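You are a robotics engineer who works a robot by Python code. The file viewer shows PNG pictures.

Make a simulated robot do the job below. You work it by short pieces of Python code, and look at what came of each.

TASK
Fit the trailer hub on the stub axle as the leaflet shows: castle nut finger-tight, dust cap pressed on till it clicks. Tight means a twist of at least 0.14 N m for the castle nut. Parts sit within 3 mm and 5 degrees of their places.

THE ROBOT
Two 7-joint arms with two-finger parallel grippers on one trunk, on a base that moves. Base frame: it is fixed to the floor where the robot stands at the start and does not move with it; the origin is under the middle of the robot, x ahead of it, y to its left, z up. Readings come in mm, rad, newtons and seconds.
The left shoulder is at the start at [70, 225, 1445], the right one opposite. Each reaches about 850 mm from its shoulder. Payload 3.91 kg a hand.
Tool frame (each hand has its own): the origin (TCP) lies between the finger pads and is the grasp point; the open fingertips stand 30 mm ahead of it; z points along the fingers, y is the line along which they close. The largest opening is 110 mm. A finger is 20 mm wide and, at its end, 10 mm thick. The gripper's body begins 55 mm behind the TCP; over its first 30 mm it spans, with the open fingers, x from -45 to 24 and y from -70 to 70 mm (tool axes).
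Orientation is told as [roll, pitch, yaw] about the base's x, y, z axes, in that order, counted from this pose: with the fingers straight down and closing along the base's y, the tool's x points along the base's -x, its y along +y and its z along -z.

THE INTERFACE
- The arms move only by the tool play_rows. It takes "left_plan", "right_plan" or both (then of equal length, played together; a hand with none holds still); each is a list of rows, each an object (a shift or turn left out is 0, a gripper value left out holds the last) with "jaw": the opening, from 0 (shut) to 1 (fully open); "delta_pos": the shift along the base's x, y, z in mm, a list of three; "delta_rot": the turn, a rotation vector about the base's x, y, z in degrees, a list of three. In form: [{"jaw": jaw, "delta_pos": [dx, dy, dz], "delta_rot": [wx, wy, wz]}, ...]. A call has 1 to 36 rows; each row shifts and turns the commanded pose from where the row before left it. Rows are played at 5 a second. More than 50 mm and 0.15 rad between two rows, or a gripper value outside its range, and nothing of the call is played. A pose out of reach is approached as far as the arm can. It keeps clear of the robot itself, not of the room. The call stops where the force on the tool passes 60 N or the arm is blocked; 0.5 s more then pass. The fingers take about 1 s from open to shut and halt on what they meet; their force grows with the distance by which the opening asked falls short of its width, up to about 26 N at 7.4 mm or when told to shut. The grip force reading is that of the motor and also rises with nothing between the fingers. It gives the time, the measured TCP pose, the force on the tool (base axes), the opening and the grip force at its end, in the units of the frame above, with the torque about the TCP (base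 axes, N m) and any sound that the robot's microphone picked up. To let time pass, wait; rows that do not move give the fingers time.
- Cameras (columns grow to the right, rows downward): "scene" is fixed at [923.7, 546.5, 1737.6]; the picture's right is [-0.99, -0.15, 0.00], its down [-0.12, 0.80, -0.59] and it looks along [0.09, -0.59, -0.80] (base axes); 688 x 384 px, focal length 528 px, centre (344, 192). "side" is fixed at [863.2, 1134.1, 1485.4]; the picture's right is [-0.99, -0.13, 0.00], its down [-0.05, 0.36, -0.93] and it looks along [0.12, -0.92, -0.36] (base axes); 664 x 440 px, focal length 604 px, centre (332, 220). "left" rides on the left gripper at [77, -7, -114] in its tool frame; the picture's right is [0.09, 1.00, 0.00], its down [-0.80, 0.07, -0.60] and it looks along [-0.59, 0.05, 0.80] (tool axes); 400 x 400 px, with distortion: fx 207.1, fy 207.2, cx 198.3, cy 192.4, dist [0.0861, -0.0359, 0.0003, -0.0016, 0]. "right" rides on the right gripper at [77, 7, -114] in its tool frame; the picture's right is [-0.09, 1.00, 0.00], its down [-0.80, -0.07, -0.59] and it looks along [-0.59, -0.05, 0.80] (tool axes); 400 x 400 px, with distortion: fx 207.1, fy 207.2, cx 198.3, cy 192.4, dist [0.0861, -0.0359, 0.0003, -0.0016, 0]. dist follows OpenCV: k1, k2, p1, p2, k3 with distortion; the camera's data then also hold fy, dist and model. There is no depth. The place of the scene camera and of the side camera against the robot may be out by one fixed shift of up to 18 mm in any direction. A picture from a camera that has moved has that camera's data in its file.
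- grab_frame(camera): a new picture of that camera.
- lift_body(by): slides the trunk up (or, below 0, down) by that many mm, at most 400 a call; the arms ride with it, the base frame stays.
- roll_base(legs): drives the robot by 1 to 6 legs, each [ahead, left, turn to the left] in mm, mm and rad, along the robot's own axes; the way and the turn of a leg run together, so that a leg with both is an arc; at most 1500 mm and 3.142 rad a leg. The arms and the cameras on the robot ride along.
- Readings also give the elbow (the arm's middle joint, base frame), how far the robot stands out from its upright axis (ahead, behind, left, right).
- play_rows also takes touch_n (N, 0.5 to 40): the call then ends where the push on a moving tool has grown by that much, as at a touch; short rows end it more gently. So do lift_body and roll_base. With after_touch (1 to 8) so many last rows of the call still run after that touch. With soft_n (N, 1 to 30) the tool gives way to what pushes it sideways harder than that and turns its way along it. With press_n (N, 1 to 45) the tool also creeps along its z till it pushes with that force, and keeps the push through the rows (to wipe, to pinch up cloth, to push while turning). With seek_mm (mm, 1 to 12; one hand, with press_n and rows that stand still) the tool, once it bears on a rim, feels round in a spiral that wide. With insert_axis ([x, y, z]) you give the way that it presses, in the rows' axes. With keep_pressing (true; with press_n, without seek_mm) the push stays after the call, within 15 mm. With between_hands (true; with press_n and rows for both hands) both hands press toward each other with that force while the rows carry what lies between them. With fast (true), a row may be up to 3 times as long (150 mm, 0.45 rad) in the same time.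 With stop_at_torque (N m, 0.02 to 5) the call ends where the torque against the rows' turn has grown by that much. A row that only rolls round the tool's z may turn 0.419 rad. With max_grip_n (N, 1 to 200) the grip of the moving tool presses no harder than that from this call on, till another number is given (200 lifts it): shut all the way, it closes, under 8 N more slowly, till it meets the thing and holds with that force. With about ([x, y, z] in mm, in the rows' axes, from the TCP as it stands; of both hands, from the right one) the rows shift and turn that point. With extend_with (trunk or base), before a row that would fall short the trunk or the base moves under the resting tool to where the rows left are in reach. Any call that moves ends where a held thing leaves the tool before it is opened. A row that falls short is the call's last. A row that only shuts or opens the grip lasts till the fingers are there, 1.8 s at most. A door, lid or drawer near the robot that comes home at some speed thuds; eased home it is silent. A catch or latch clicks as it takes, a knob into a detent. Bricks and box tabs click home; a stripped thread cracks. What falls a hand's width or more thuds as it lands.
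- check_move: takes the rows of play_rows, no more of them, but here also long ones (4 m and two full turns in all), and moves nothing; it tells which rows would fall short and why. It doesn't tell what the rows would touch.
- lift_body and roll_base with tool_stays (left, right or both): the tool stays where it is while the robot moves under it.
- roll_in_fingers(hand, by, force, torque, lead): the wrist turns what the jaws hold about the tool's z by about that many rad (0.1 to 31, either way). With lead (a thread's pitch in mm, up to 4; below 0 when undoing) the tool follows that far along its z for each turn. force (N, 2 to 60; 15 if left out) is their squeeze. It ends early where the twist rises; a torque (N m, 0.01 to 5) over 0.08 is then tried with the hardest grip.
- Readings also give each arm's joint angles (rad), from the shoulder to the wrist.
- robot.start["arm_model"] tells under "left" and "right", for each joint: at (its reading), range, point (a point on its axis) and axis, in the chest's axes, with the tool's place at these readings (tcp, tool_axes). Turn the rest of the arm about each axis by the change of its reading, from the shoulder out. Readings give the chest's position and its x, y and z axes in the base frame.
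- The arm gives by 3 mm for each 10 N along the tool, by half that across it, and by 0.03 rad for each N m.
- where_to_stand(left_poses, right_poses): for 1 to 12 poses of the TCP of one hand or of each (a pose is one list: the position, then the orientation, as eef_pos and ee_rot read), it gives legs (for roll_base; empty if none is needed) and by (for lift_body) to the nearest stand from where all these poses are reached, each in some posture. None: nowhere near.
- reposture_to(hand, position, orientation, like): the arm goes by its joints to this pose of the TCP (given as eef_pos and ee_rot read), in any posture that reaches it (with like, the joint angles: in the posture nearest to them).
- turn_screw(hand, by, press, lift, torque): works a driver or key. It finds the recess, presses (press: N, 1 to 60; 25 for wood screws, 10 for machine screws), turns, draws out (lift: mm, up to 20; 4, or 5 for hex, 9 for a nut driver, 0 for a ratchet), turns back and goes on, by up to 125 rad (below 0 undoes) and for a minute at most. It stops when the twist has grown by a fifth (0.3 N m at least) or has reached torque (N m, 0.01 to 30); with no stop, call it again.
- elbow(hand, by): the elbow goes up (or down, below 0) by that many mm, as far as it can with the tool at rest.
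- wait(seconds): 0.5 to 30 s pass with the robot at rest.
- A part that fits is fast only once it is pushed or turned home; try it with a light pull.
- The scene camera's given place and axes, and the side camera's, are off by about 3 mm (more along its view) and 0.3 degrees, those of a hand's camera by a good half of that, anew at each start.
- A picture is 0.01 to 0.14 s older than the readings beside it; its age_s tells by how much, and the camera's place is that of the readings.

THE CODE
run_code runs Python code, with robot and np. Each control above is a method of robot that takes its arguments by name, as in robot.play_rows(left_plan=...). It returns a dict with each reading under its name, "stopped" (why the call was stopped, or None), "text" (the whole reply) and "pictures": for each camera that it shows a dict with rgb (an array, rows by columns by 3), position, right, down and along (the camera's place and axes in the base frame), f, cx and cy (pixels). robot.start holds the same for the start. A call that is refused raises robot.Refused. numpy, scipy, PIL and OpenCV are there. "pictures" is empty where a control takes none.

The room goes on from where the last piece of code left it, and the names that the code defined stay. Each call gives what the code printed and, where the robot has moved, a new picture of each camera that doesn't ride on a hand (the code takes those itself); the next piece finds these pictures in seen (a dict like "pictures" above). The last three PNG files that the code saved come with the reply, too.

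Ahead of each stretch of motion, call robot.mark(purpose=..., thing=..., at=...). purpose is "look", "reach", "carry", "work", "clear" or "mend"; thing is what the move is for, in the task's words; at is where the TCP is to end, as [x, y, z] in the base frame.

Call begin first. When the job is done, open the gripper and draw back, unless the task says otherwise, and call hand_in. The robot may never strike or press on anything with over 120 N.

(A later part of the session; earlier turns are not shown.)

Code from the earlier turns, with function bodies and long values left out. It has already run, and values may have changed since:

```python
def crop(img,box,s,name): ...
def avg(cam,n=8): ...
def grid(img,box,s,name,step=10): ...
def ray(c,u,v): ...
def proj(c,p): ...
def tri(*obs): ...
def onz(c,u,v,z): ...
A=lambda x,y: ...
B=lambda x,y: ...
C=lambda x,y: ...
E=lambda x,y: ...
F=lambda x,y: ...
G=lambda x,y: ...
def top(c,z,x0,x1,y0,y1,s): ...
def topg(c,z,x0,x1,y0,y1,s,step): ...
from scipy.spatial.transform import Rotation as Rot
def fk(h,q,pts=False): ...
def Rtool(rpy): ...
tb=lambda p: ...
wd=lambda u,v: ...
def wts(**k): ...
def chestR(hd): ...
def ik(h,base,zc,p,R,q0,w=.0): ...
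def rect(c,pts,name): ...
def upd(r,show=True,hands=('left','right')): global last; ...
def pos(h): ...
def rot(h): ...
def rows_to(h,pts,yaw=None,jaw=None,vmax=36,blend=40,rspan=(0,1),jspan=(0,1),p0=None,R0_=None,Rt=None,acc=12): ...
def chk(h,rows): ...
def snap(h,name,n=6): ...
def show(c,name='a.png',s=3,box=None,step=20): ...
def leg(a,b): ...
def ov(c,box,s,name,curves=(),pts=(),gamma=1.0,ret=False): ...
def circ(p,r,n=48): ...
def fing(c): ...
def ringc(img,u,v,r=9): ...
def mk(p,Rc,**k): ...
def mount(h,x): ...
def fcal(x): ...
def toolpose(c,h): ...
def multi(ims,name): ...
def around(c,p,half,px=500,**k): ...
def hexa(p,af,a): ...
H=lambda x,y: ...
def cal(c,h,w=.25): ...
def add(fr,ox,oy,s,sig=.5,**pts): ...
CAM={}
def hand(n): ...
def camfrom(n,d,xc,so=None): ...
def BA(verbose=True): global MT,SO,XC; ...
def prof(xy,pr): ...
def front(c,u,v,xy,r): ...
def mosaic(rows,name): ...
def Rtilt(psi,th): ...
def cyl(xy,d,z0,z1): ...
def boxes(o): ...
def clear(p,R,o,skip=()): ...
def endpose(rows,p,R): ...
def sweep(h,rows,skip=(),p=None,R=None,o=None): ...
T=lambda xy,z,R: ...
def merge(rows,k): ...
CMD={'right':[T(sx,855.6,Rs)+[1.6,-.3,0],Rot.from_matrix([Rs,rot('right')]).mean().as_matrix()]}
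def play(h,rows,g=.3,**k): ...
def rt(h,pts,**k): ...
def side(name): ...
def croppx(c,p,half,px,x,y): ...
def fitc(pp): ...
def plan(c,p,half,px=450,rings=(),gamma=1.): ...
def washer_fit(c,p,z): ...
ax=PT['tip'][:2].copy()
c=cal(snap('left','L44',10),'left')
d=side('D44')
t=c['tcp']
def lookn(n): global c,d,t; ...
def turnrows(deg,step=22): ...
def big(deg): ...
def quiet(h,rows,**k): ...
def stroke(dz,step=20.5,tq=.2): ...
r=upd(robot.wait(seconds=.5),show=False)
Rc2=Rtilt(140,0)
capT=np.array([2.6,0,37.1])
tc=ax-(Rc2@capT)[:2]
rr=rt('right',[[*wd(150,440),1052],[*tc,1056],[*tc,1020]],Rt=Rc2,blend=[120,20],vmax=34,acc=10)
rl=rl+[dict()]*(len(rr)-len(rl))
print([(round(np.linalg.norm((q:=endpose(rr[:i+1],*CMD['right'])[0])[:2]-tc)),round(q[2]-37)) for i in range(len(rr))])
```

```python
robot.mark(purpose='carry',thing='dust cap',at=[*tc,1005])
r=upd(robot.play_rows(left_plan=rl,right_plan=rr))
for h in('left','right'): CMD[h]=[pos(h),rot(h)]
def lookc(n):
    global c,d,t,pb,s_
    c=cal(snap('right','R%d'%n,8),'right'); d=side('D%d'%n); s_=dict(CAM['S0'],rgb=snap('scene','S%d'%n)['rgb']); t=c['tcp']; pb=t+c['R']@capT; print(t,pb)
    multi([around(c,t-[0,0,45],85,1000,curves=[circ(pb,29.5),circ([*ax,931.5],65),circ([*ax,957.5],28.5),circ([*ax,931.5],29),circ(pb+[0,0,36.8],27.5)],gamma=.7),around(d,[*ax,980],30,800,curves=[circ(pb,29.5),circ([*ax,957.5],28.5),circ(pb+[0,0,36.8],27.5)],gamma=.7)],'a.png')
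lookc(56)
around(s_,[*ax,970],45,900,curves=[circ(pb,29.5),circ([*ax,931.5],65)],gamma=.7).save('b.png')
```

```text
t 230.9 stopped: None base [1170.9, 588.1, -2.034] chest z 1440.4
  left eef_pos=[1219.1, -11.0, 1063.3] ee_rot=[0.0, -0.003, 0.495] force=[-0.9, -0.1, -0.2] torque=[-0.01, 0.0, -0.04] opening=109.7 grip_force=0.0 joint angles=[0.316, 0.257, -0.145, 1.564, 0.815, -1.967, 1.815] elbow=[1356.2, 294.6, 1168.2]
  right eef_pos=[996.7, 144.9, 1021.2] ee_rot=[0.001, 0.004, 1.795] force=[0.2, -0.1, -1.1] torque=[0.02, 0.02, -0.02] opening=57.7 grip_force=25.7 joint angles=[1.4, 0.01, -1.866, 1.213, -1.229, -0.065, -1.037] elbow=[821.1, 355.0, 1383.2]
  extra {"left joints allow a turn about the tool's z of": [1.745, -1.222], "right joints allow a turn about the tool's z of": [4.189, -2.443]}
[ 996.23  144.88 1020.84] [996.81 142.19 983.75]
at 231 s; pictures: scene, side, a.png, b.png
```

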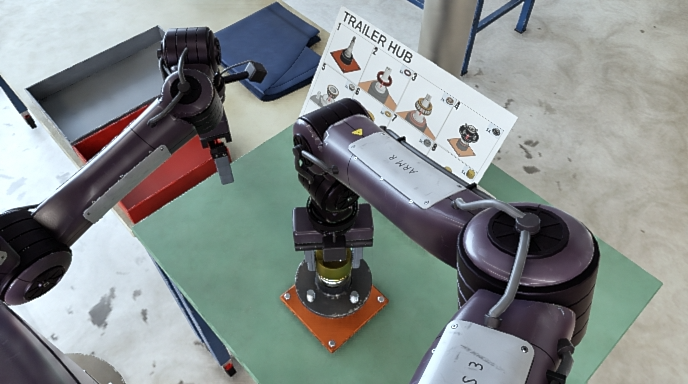

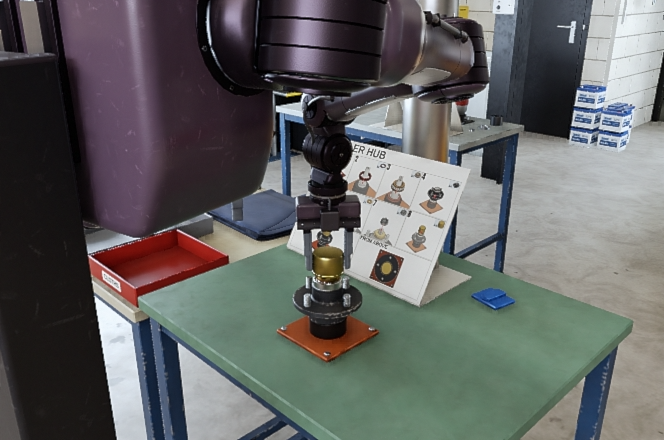

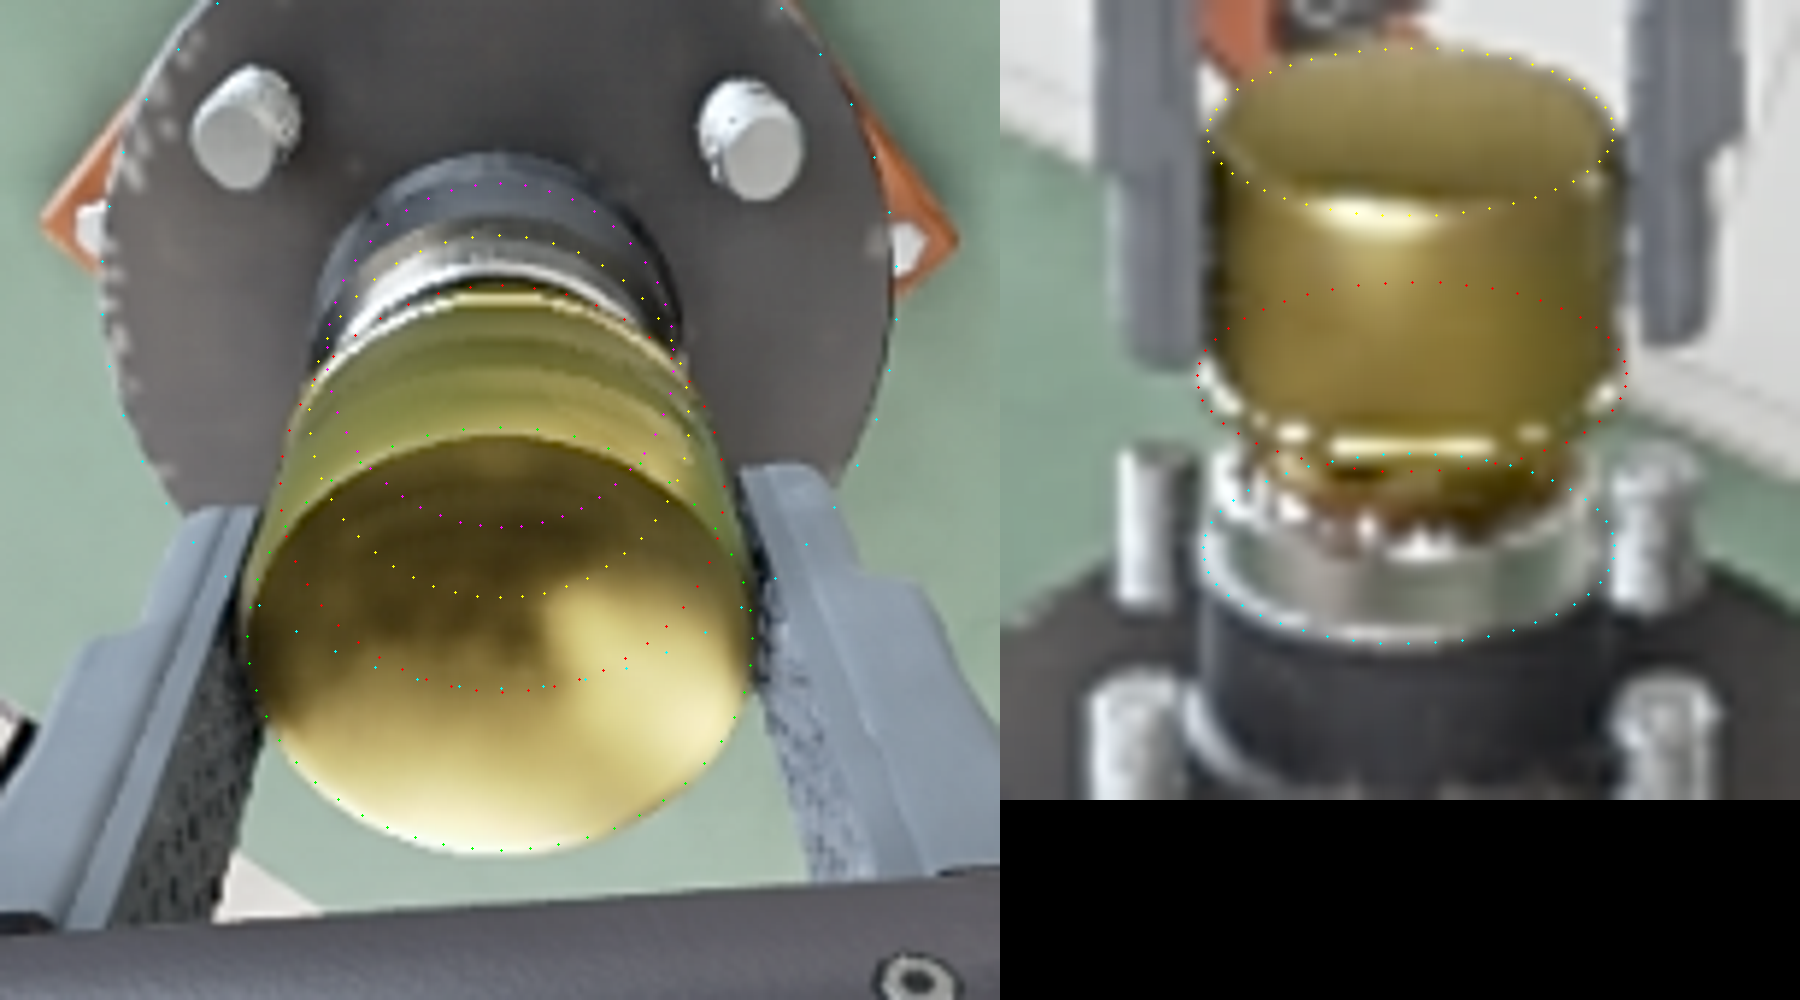

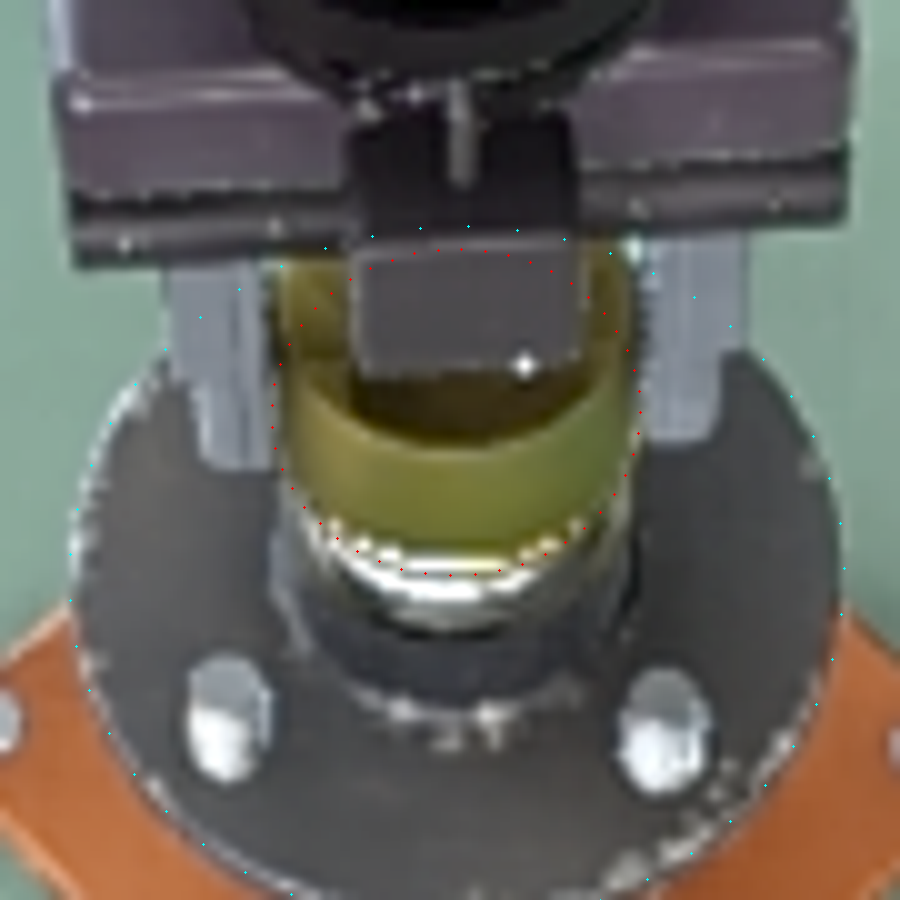

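```python
pc=t-[0,0,45]
def hubfrom(c,uvs):
    def g(z):
        a,b=[onz(c,*uv,z) for uv in uvs]; return a,b,np.linalg.norm(a-b)
    for z in(951.5,949.5):
        a,b,L=g(z); m=(a+b)/2; n=np.cross([0,0,1],(b-a)/L); n*=np.sign(n@(c['tcp']-m)); print(z,round(L,2),m+n*35.36)
hubfrom(c,[croppx(c,pc,85,1000,237,143),croppx(c,pc,85,1000,758,152)])
print('cap top',fitc([onz(c,*croppx(c,pc,85,1000,x,y),pb[2]+36.8) for x,y in((247,640),(757,630),(503,433),(500,856))]))
print('lip',onz(c,*croppx(c,pc,85,1000,500,279),pb[2]),'bead',onz(c,*croppx(c,pc,85,1000,497,215),957.5))
print('scene lip',onz(s_,*croppx(s_,[*ax,970],45,900,455,570),pb[2]))
```

```text
951.5 70.29 [998.07 140.19 951.5 ]
949.5 71.07 [998.04 140.6  949.5 ]
cap top [996.5  142.91  27.79]
lip [1001.05  112.22  983.75] bead [1001.68  111.84  957.5 ]
scene lip [992.38 170.33 983.75]
at 231 s; pictures: none, as the robot has not moved
```

```python
p=CMD['right'][0]
play('right',rt('right',[p+[1.3,-1.4,-4],p+[1.3,-1.4,-27]],Rt=Rot.from_matrix([Rc2,rot('right')]).mean().as_matrix(),rspan=(0,.4),vmax=3,acc=3,blend=2),touch_n=6)
lookc(57)
```

```text
t 233.7 stopped: stopped in row 10 (right hand): the force on the tool changed by as much as was asked; the commanded pose now lies on the row's line, as far along as the tool got base [1170.9, 588.1, -2.034] chest z 1440.3
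  right eef_pos=[998.2, 142.7, 994.9] ee_rot=[0.001, -0.007, 1.794] force=[-0.2, 0.4, 0.5] torque=[0.02, -0.01, 0.0] opening=57.7 grip_force=25.8 joint angles=[1.356, -0.03, -1.899, 1.124, -1.194, -0.059, -1.077] elbow=[830.8, 351.5, 1369.7]
  extra {"right joints allow a turn about the tool's z of": [4.363, -2.443], 'stopped in row 10 (right hand)': "the force on the tool changed by as much as was asked; the commanded pose now lies on the row's line, as far along as the tool got"}
[997.9  142.62 995.01] [998.37 140.33 957.9 ]
at 234 s; pictures: scene, side, a.png
```

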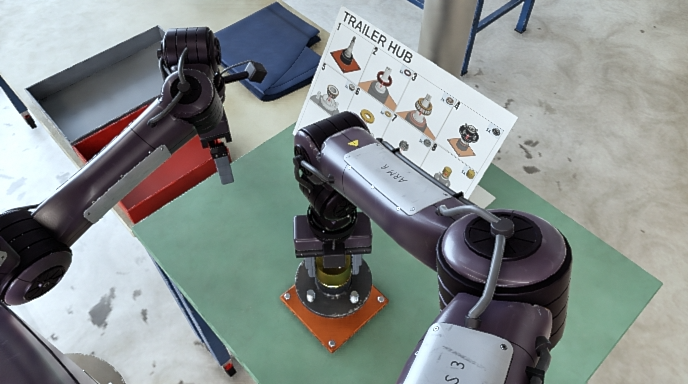

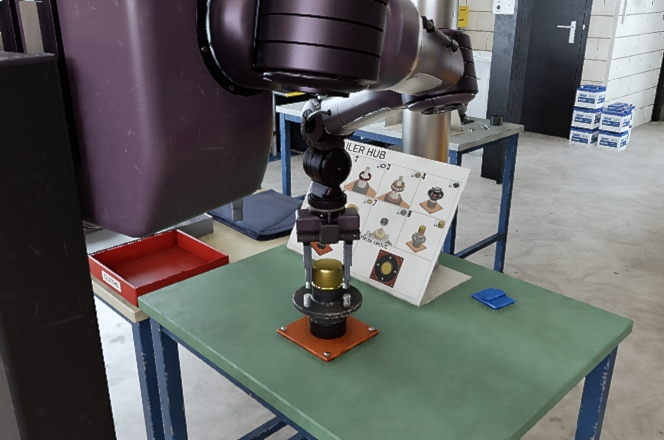

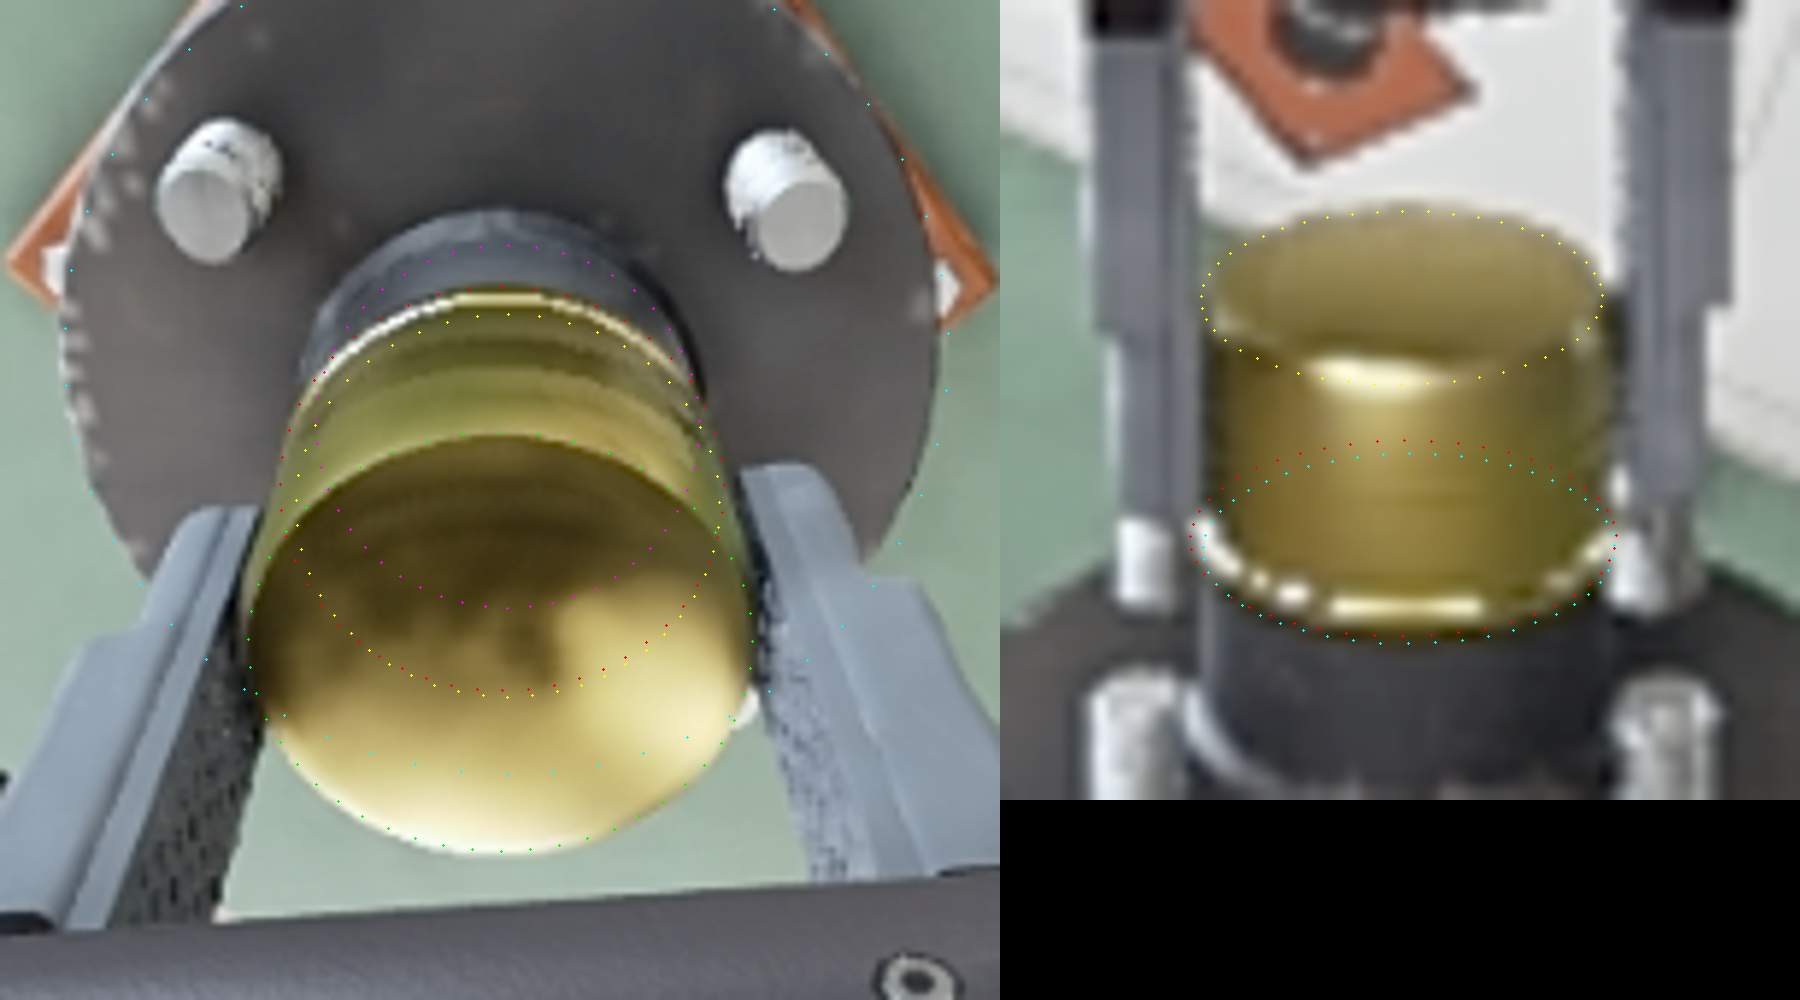

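```python
robot.mark(purpose='work',thing='dust cap',at=(pos('right')-[0,0,2]).tolist())
r=play('right',[dict() for i in range(8)],press_n=25)
print([l for l in r['text'].split('\n') if not l.startswith(('left_','right_'))])
lookc(58)
```

```text
t 235.6 stopped: None base [1170.9, 588.1, -2.034] chest z 1439.5
  right eef_pos=[997.6, 143.2, 991.6] ee_rot=[-0.001, 0.002, 1.793] force=[0.2, 4.0, 22.3] torque=[-0.03, -0.02, -0.04] opening=58.3 grip_force=26.1 joint angles=[1.346, -0.035, -1.906, 1.101, -1.178, -0.059, -1.091] elbow=[834.5, 350.6, 1367.8]
  extra {'left_mean force': [-0.12, -0.12, -0.03], 'right_mean force': [-0.56, 3.76, 19.43], "right joints allow a turn about the tool's z of": [4.363, -2.269], 'heard': 'snap'}
['time: 235.6', "right joints allow a turn about the tool's z of: [4.363, -2.269]", 'trunk travel left (down, up): [-935.0, 5.0]', 'robot x, y, heading: [1170.9, 588.1, -2.034]', 'stands out: [607.0, 265.0, 374.0, 283.0]', 'chest position: [1169.5, 587.0, 1439.5]', 'chest axes: [[-0.4442, -0.8959, -0.0014], [0.8959, -0.4442, -0.0006], [-0.0001, -0.0015, 1.0]]', 'heard: snap']
[997.37 142.95 991.43] [997.98 140.35 954.34]
at 236 s; pictures: scene, side, a.png
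```

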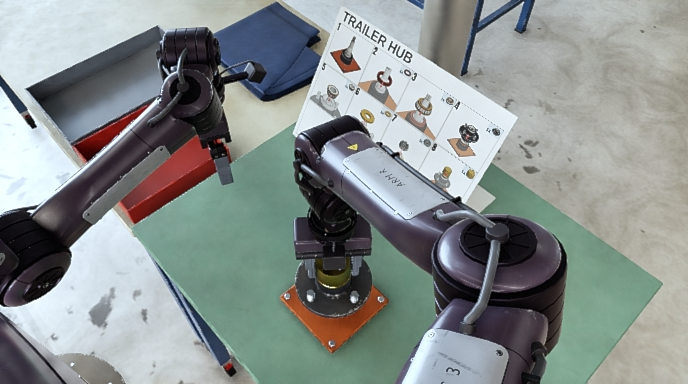

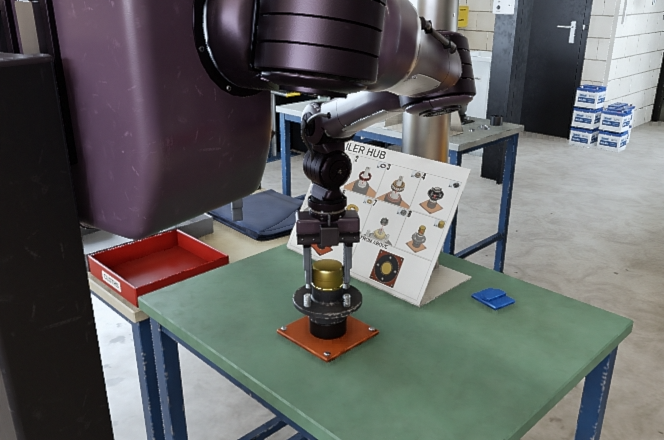

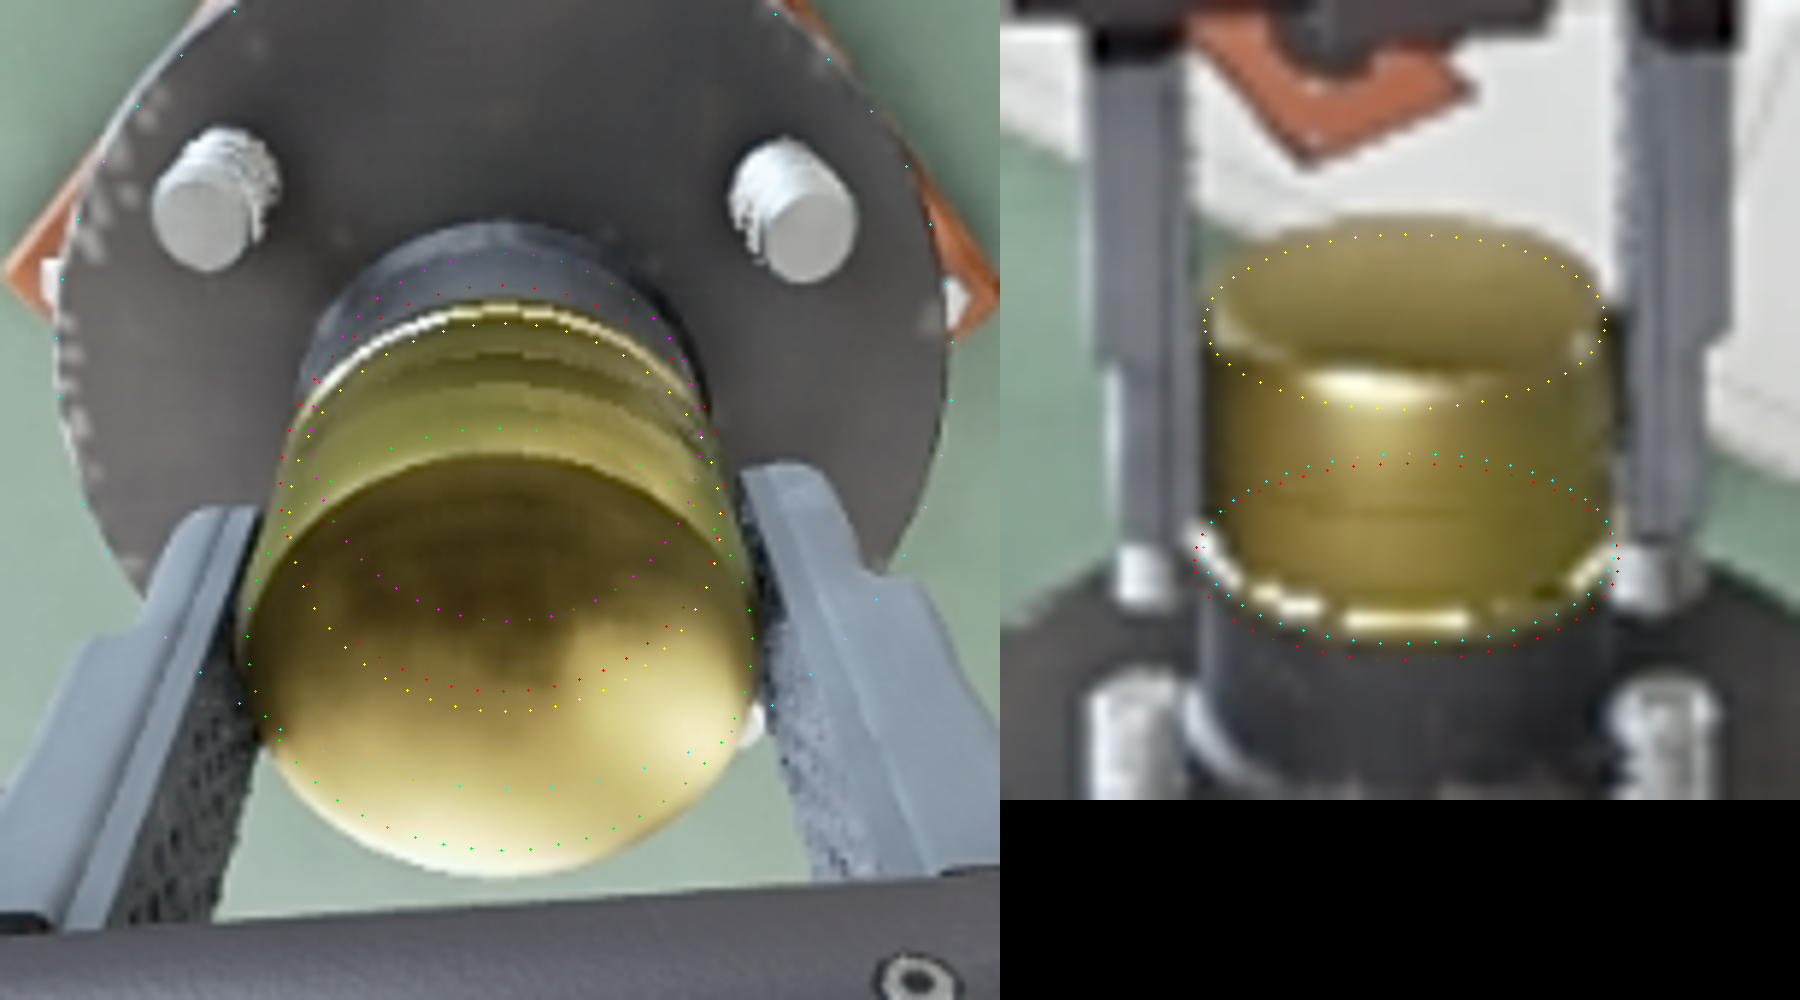

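```python
r=upd(robot.wait(seconds=.5),show=False); fz=r['right_force'][2]; print(r['right_force'],r['right_eef_pos'])
up=(fz+4.5)*.3
r=play('right',[dict(delta_pos=[0,0,up/2]),dict(delta_pos=[0,0,up/2]),dict(),dict(),dict()])
lookc(59)
```

```text
[0.2, 4.5, 22.3] [997.6, 143.2, 991.5]
t 237.2 stopped: None base [1170.9, 588.0, -2.034] chest z 1439.8
  right eef_pos=[997.6, 143.3, 991.5] ee_rot=[-0.001, 0.002, 1.793] force=[-1.5, 0.3, 4.2] torque=[0.0, -0.04, -0.04] opening=58.2 grip_force=26.1 joint angles=[1.347, -0.026, -1.902, 1.122, -1.18, -0.07, -1.08] elbow=[833.4, 353.6, 1368.0]
  extra {'left_mean force': [0.24, 0.1, -0.12], 'right_mean force': [-0.77, 1.17, 4.48], "right joints allow a turn about the tool's z of": [4.363, -2.443]}
   meas-cmd [ 0.    0.1  -8.14] [0. 0. 0.]
[997.37 143.03 991.35] [997.98 140.43 954.25]
at 237 s; pictures: scene, side, a.png
```

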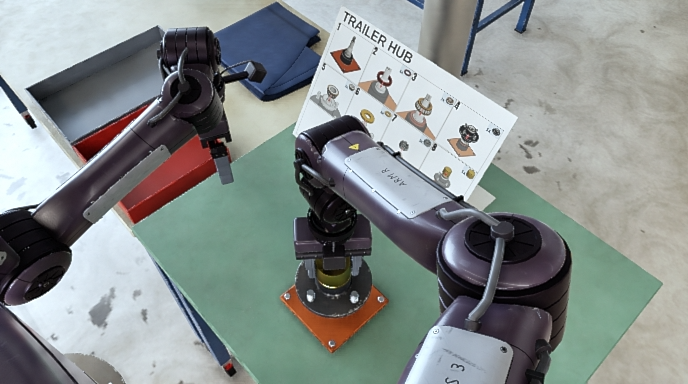

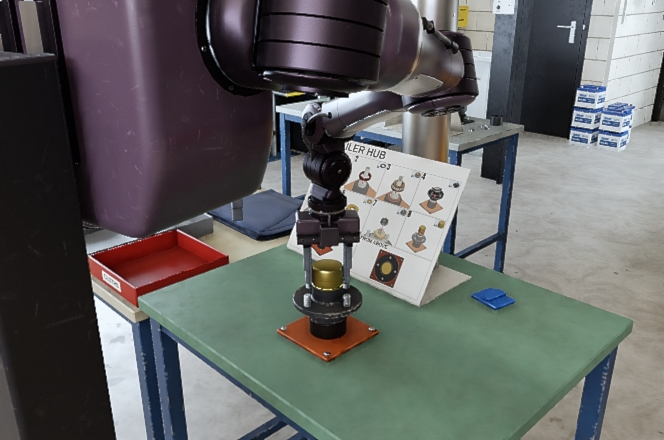

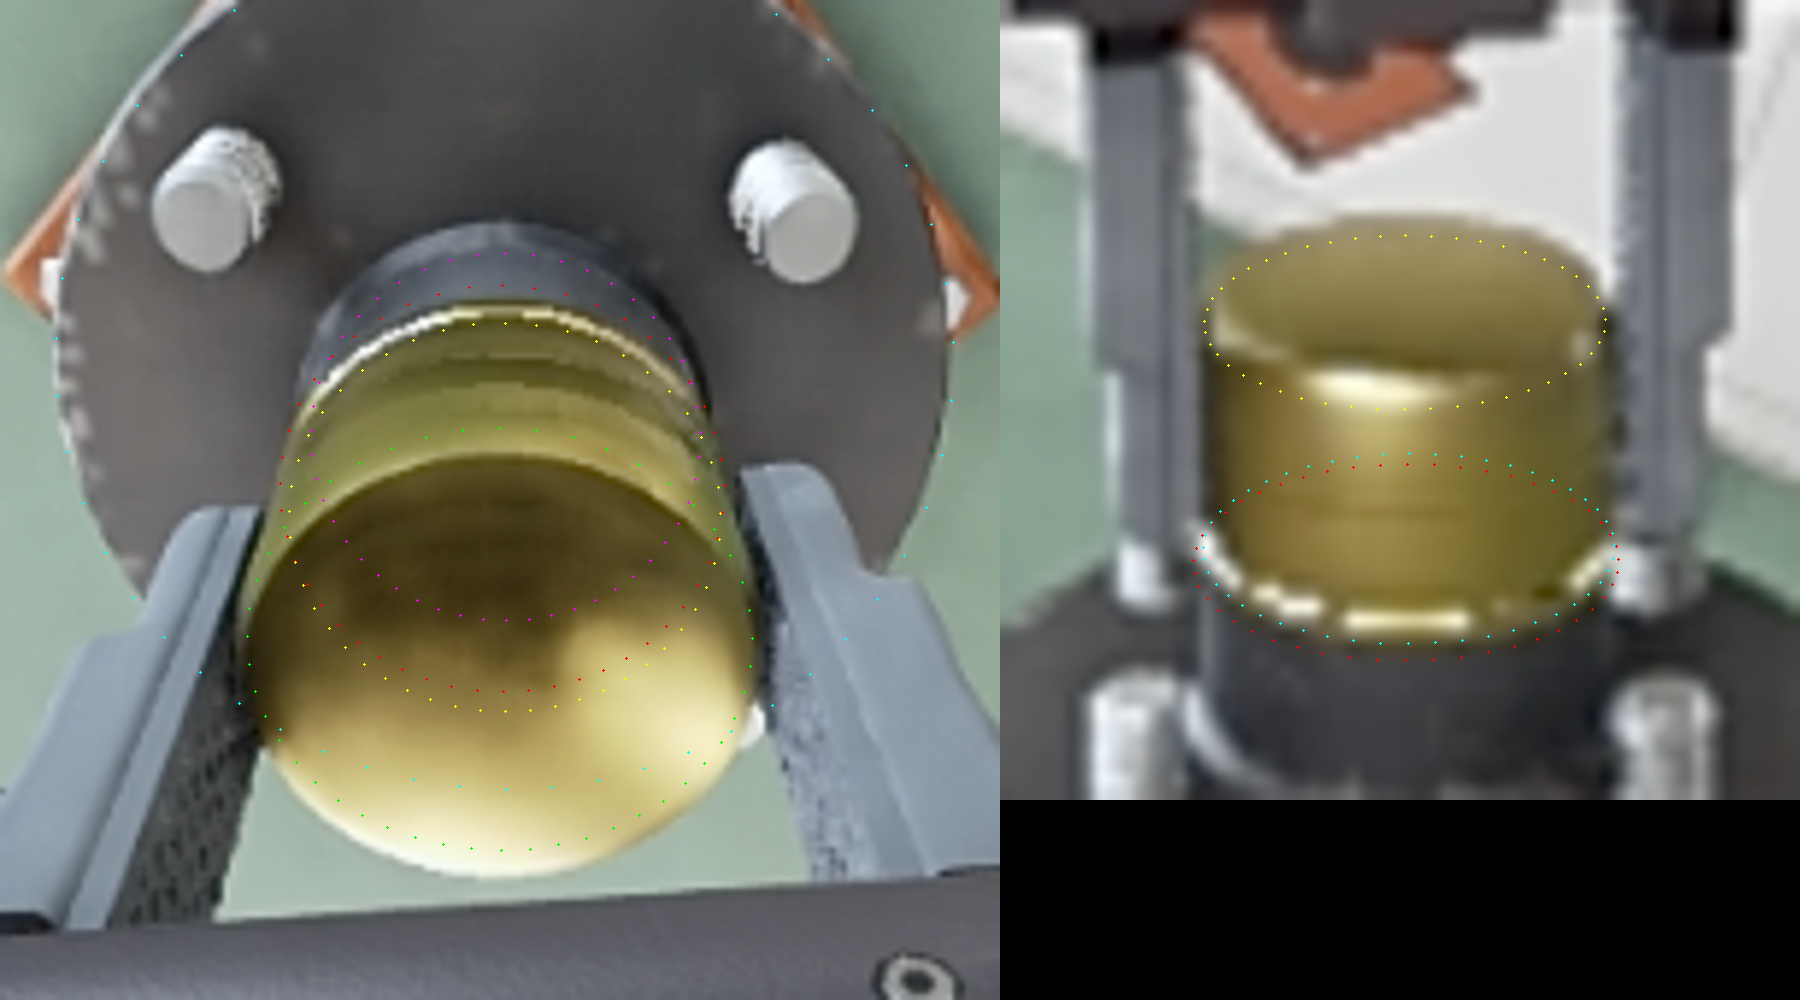

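```python
r=play('right',[dict(delta_pos=[0,0,1.9]),dict(delta_pos=[0,0,1.9]),dict(),dict(),dict()],g=1)
lookc(60)
```

```text
t 238.3 stopped: None base [1171.0, 588.1, -2.034] chest z 1438.9
  right eef_pos=[997.5, 143.2, 991.5] ee_rot=[-0.001, 0.002, 1.793] force=[1.3, 0.2, -7.8] torque=[-0.07, -0.04, -0.05] opening=58.2 grip_force=25.4 joint angles=[1.349, -0.021, -1.901, 1.133, -1.18, -0.072, -1.077] elbow=[831.7, 354.1, 1365.2]
  extra {'left_mean force': [0.04, 0.14, 0.11], 'right_mean force': [1.32, 0.13, -6.83], "right joints allow a turn about the tool's z of": [4.363, -2.443]}
   meas-cmd [-0.1  -0.03 -9.5 ] [-0.  0.  0.]
[997.29 142.97 991.35] [997.91 140.37 954.25]
at 238 s; pictures: scene, side, a.png
```

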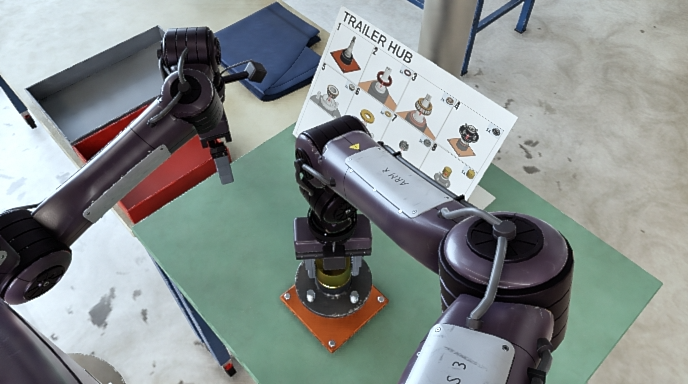

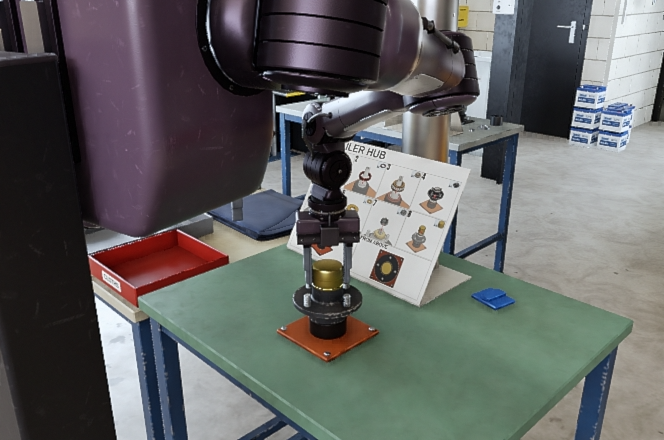

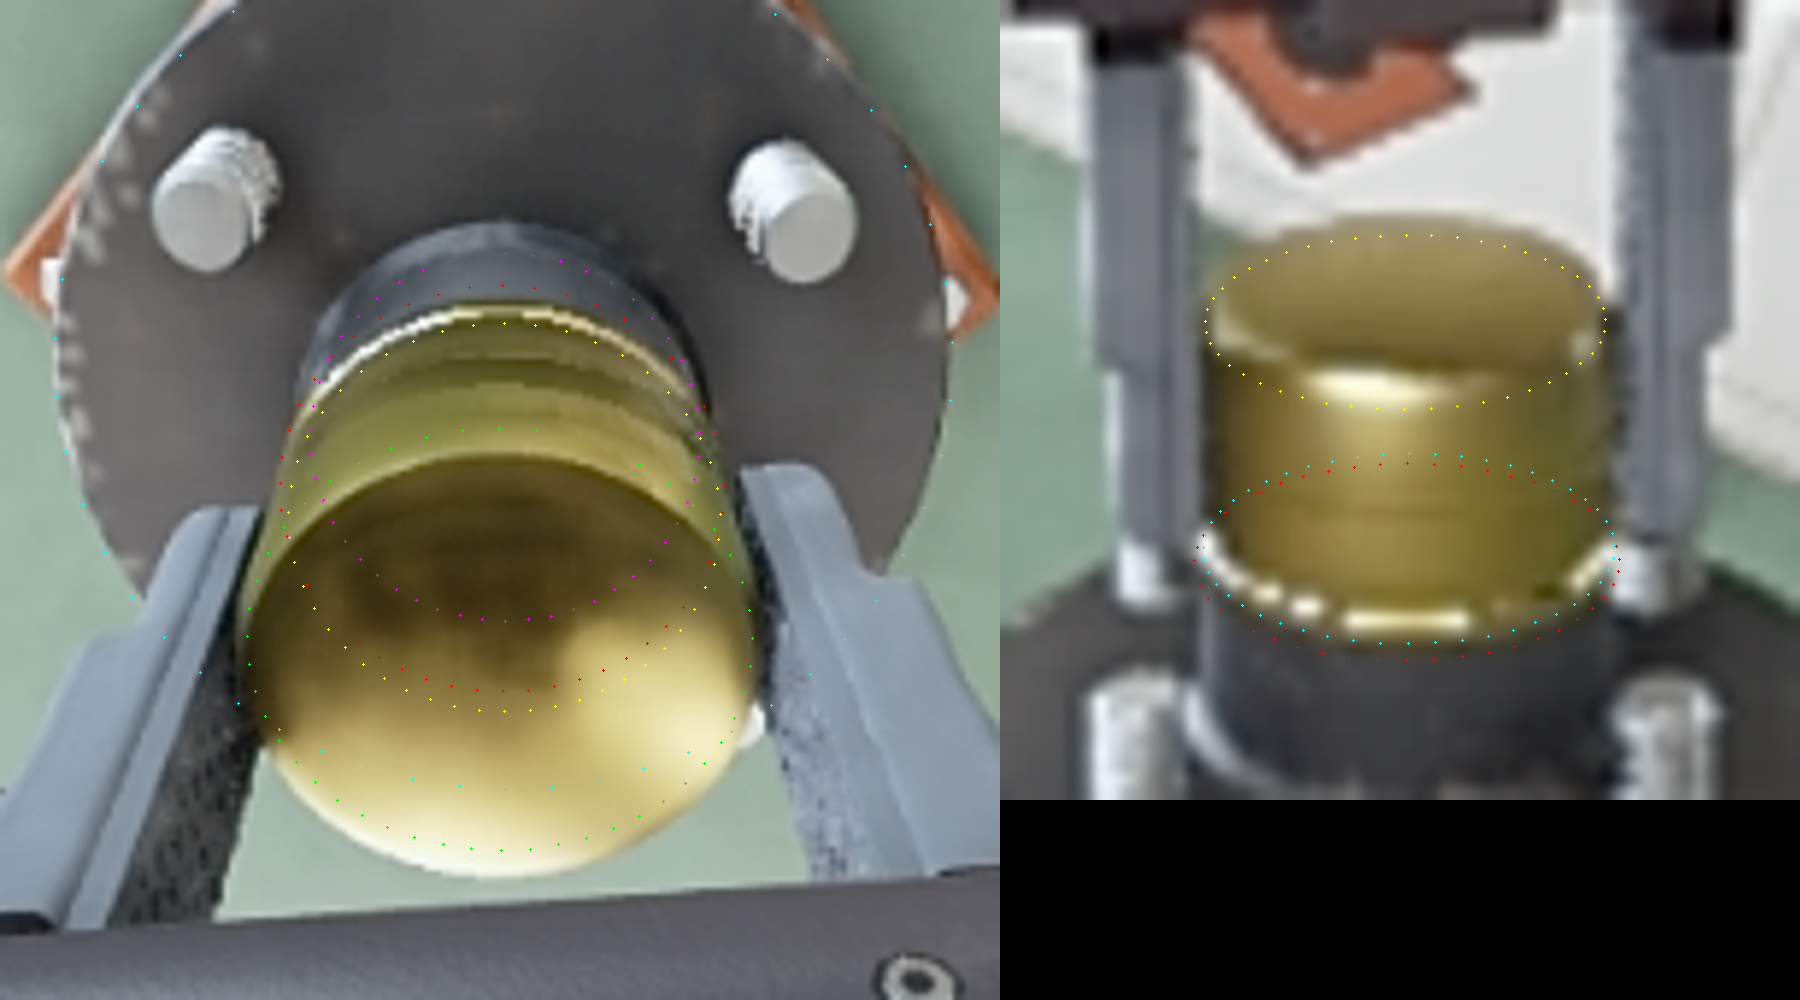

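```python
import inspect
print(pos('right'), CMD['right'] if isinstance(CMD,dict) else CMD)
print(wd(190,440))
rw=rt('right',[[*pos('right')[:2],1065],[*wd(190,440),1065]],blend=[28],vmax=30,acc=10)
for r_ in rw: print(r_)
print(chk('right',rw))
```

```text
[997.5 143.2 991.5] [array([997.5, 143.2, 991.5]), array([[ 0.22, -0.98,  0.  ],
       [-0.98, -0.22, -0.  ],
       [ 0.  , -0.  , -1.  ]])]
[820.19 248.92]
{'delta_pos': [0.0, 0.0, 5.855692140088195], 'delta_rot': [0.0, 0.0, 0.0]}
{'delta_pos': [0.0, 0.0, 15.615179040235034], 'delta_rot': [0.0, 0.0, 0.0]}
{'delta_pos': [-0.04277434928701496, 0.02550394341341189, 25.373744023781228], 'delta_rot': [0.0, 0.0, 0.0]}
{'delta_pos': [-11.590190321011619, 6.910579892489665, 24.018248051926776], 'delta_rot': [0.0, 0.0, 0.0]}
{'delta_pos': [-24.85019830162787, 14.816778322982913, 2.6371367439687674], 'delta_rot': [0.0, 0.0, 0.0]}
{'delta_pos': [-25.147649469298813, 14.99413175734179, 0.0], 'delta_rot': [0.0, 0.0, 0.0]}
{'delta_pos': [-25.147649469298813, 14.99413175734179, 0.0], 'delta_rot': [0.0, 0.0, 0.0]}
{'delta_pos': [-25.147649469298813, 14.99413175734179, 0.0], 'delta_rot': [0.0, 0.0, 0.0]}
{'delta_pos': [-25.147649469298813, 14.99413175734179, 0.0], 'delta_rot': [0.0, 0.0, 0.0]}
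{'delta_pos': [-21.794629540059077, 12.994914189696232, 0.0], 'delta_rot': [0.0, 0.0, 0.0]}
{'delta_pos': [-13.412079716959397, 7.996870270582292, 0.0], 'delta_rot': [0.0, 0.0, 0.0]}
{'delta_pos': [-5.029529893859717, 2.9988263514683524, 0.0], 'delta_rot': [0.0, 0.0, 0.0]}
12 rows: every row is in reach
{'stopped': None, 'text': 'every row is in reach', 'every row is in reach': '', 'pictures': {}}
at 238 s; pictures: scene, side
```

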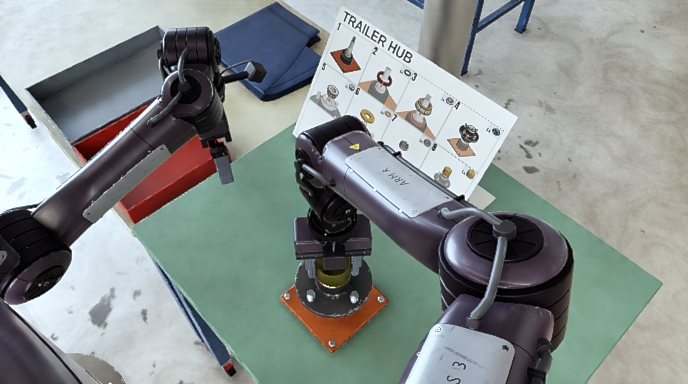

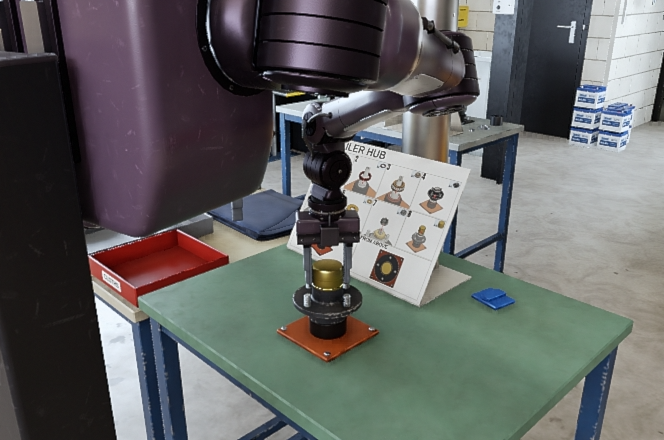

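```python
tgt=[*wd(190,440),1065]
robot.mark(purpose='clear',thing='dust cap',at=[float(x) for x in tgt])
r=play('right',[dict(jaw=1.0)],g=1)
print(pos('right'))
rw=rt('right',[[*pos('right')[:2],1065],tgt],blend=[28],vmax=30,acc=10)
r=play('right',rw)
print(pos('right'))
around(side('Dend'),[*ax,950],45,900).save('a.png')
```

```text
t 239.7 stopped: None base [1170.9, 588.1, -2.034] chest z 1438.4
  right eef_pos=[997.6, 143.4, 992.1] ee_rot=[-0.001, 0.0, 1.793] force=[0.3, 0.1, 0.9] torque=[0.03, 0.02, 0.0] opening=109.8 grip_force=0.1 joint angles=[1.349, -0.024, -1.901, 1.127, -1.182, -0.07, -1.079] elbow=[831.9, 352.1, 1366.0]
  extra {'left_mean force': [-0.16, 0.23, -0.29], 'right_mean force': [-0.03, -0.12, -0.34], "right joints allow a turn about the tool's z of": [4.363, -2.443]}
   meas-cmd [0.1 0.2 0.6] [1.95 0.44 0.  ]
[997.6 143.4 992.1]
t 243.1 stopped: None base [1170.9, 588.1, -2.034] chest z 1438.4
  right eef_pos=[819.4, 250.0, 1066.4] ee_rot=[-0.001, 0.0, 1.793] force=[0.3, -0.2, 0.5] torque=[0.01, 0.01, -0.02] opening=109.8 grip_force=0.0 joint angles=[1.63, 0.644, -2.002, 1.761, -1.169, -0.03, -1.154] elbow=[675.1, 473.8, 1447.1]
  extra {"right joints allow a turn about the tool's z of": [4.189, -2.094]}
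   meas-cmd [-0.79  1.08  1.4 ] [-0. -0.  0.]
[ 819.4  250.  1066.4]
at 243 s; pictures: scene, side, a.png
```

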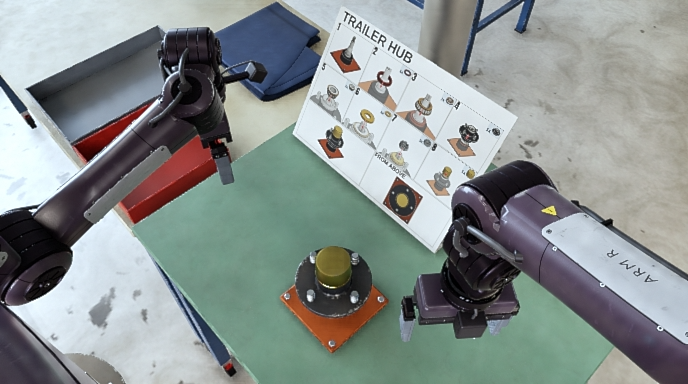

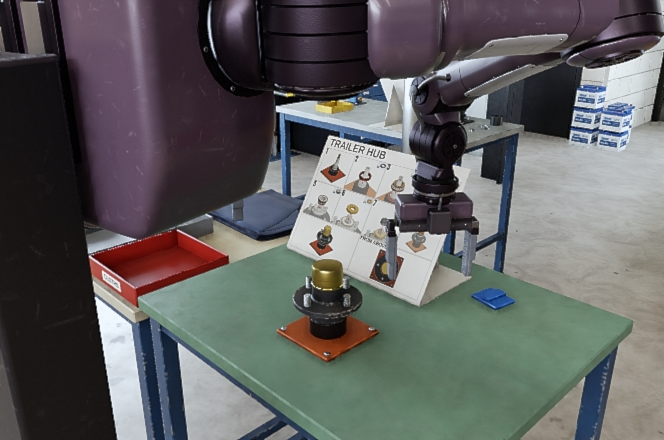

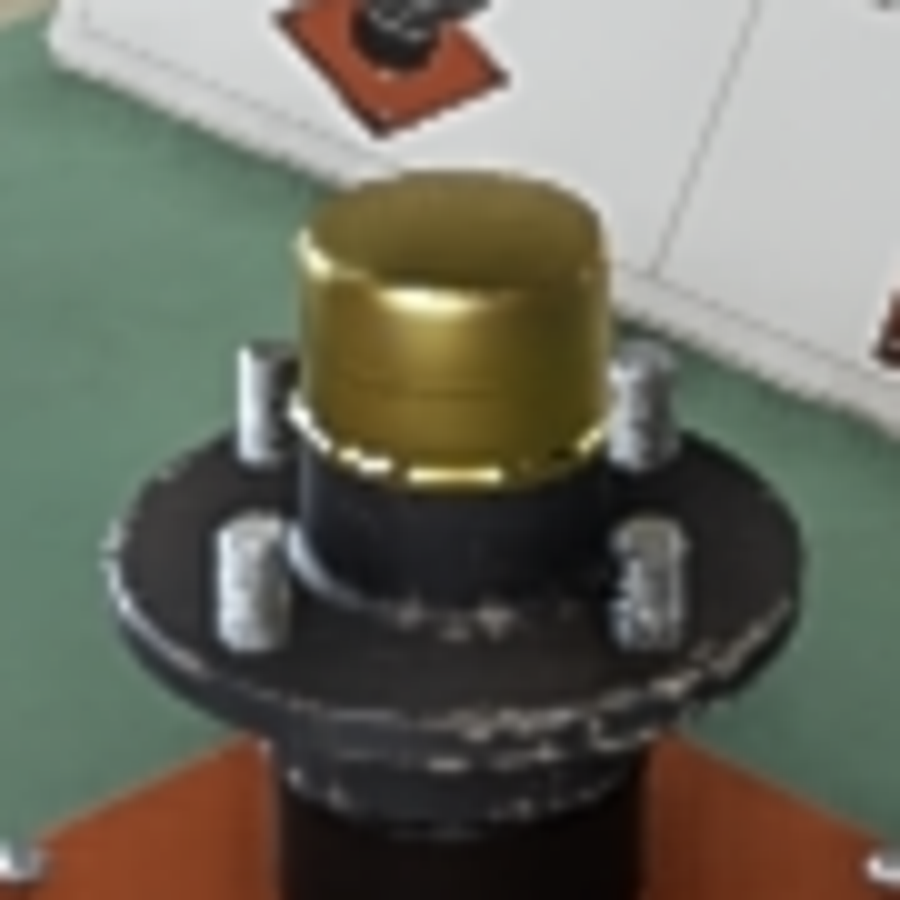

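Request:
hand_in()

```text
Handed in.
```

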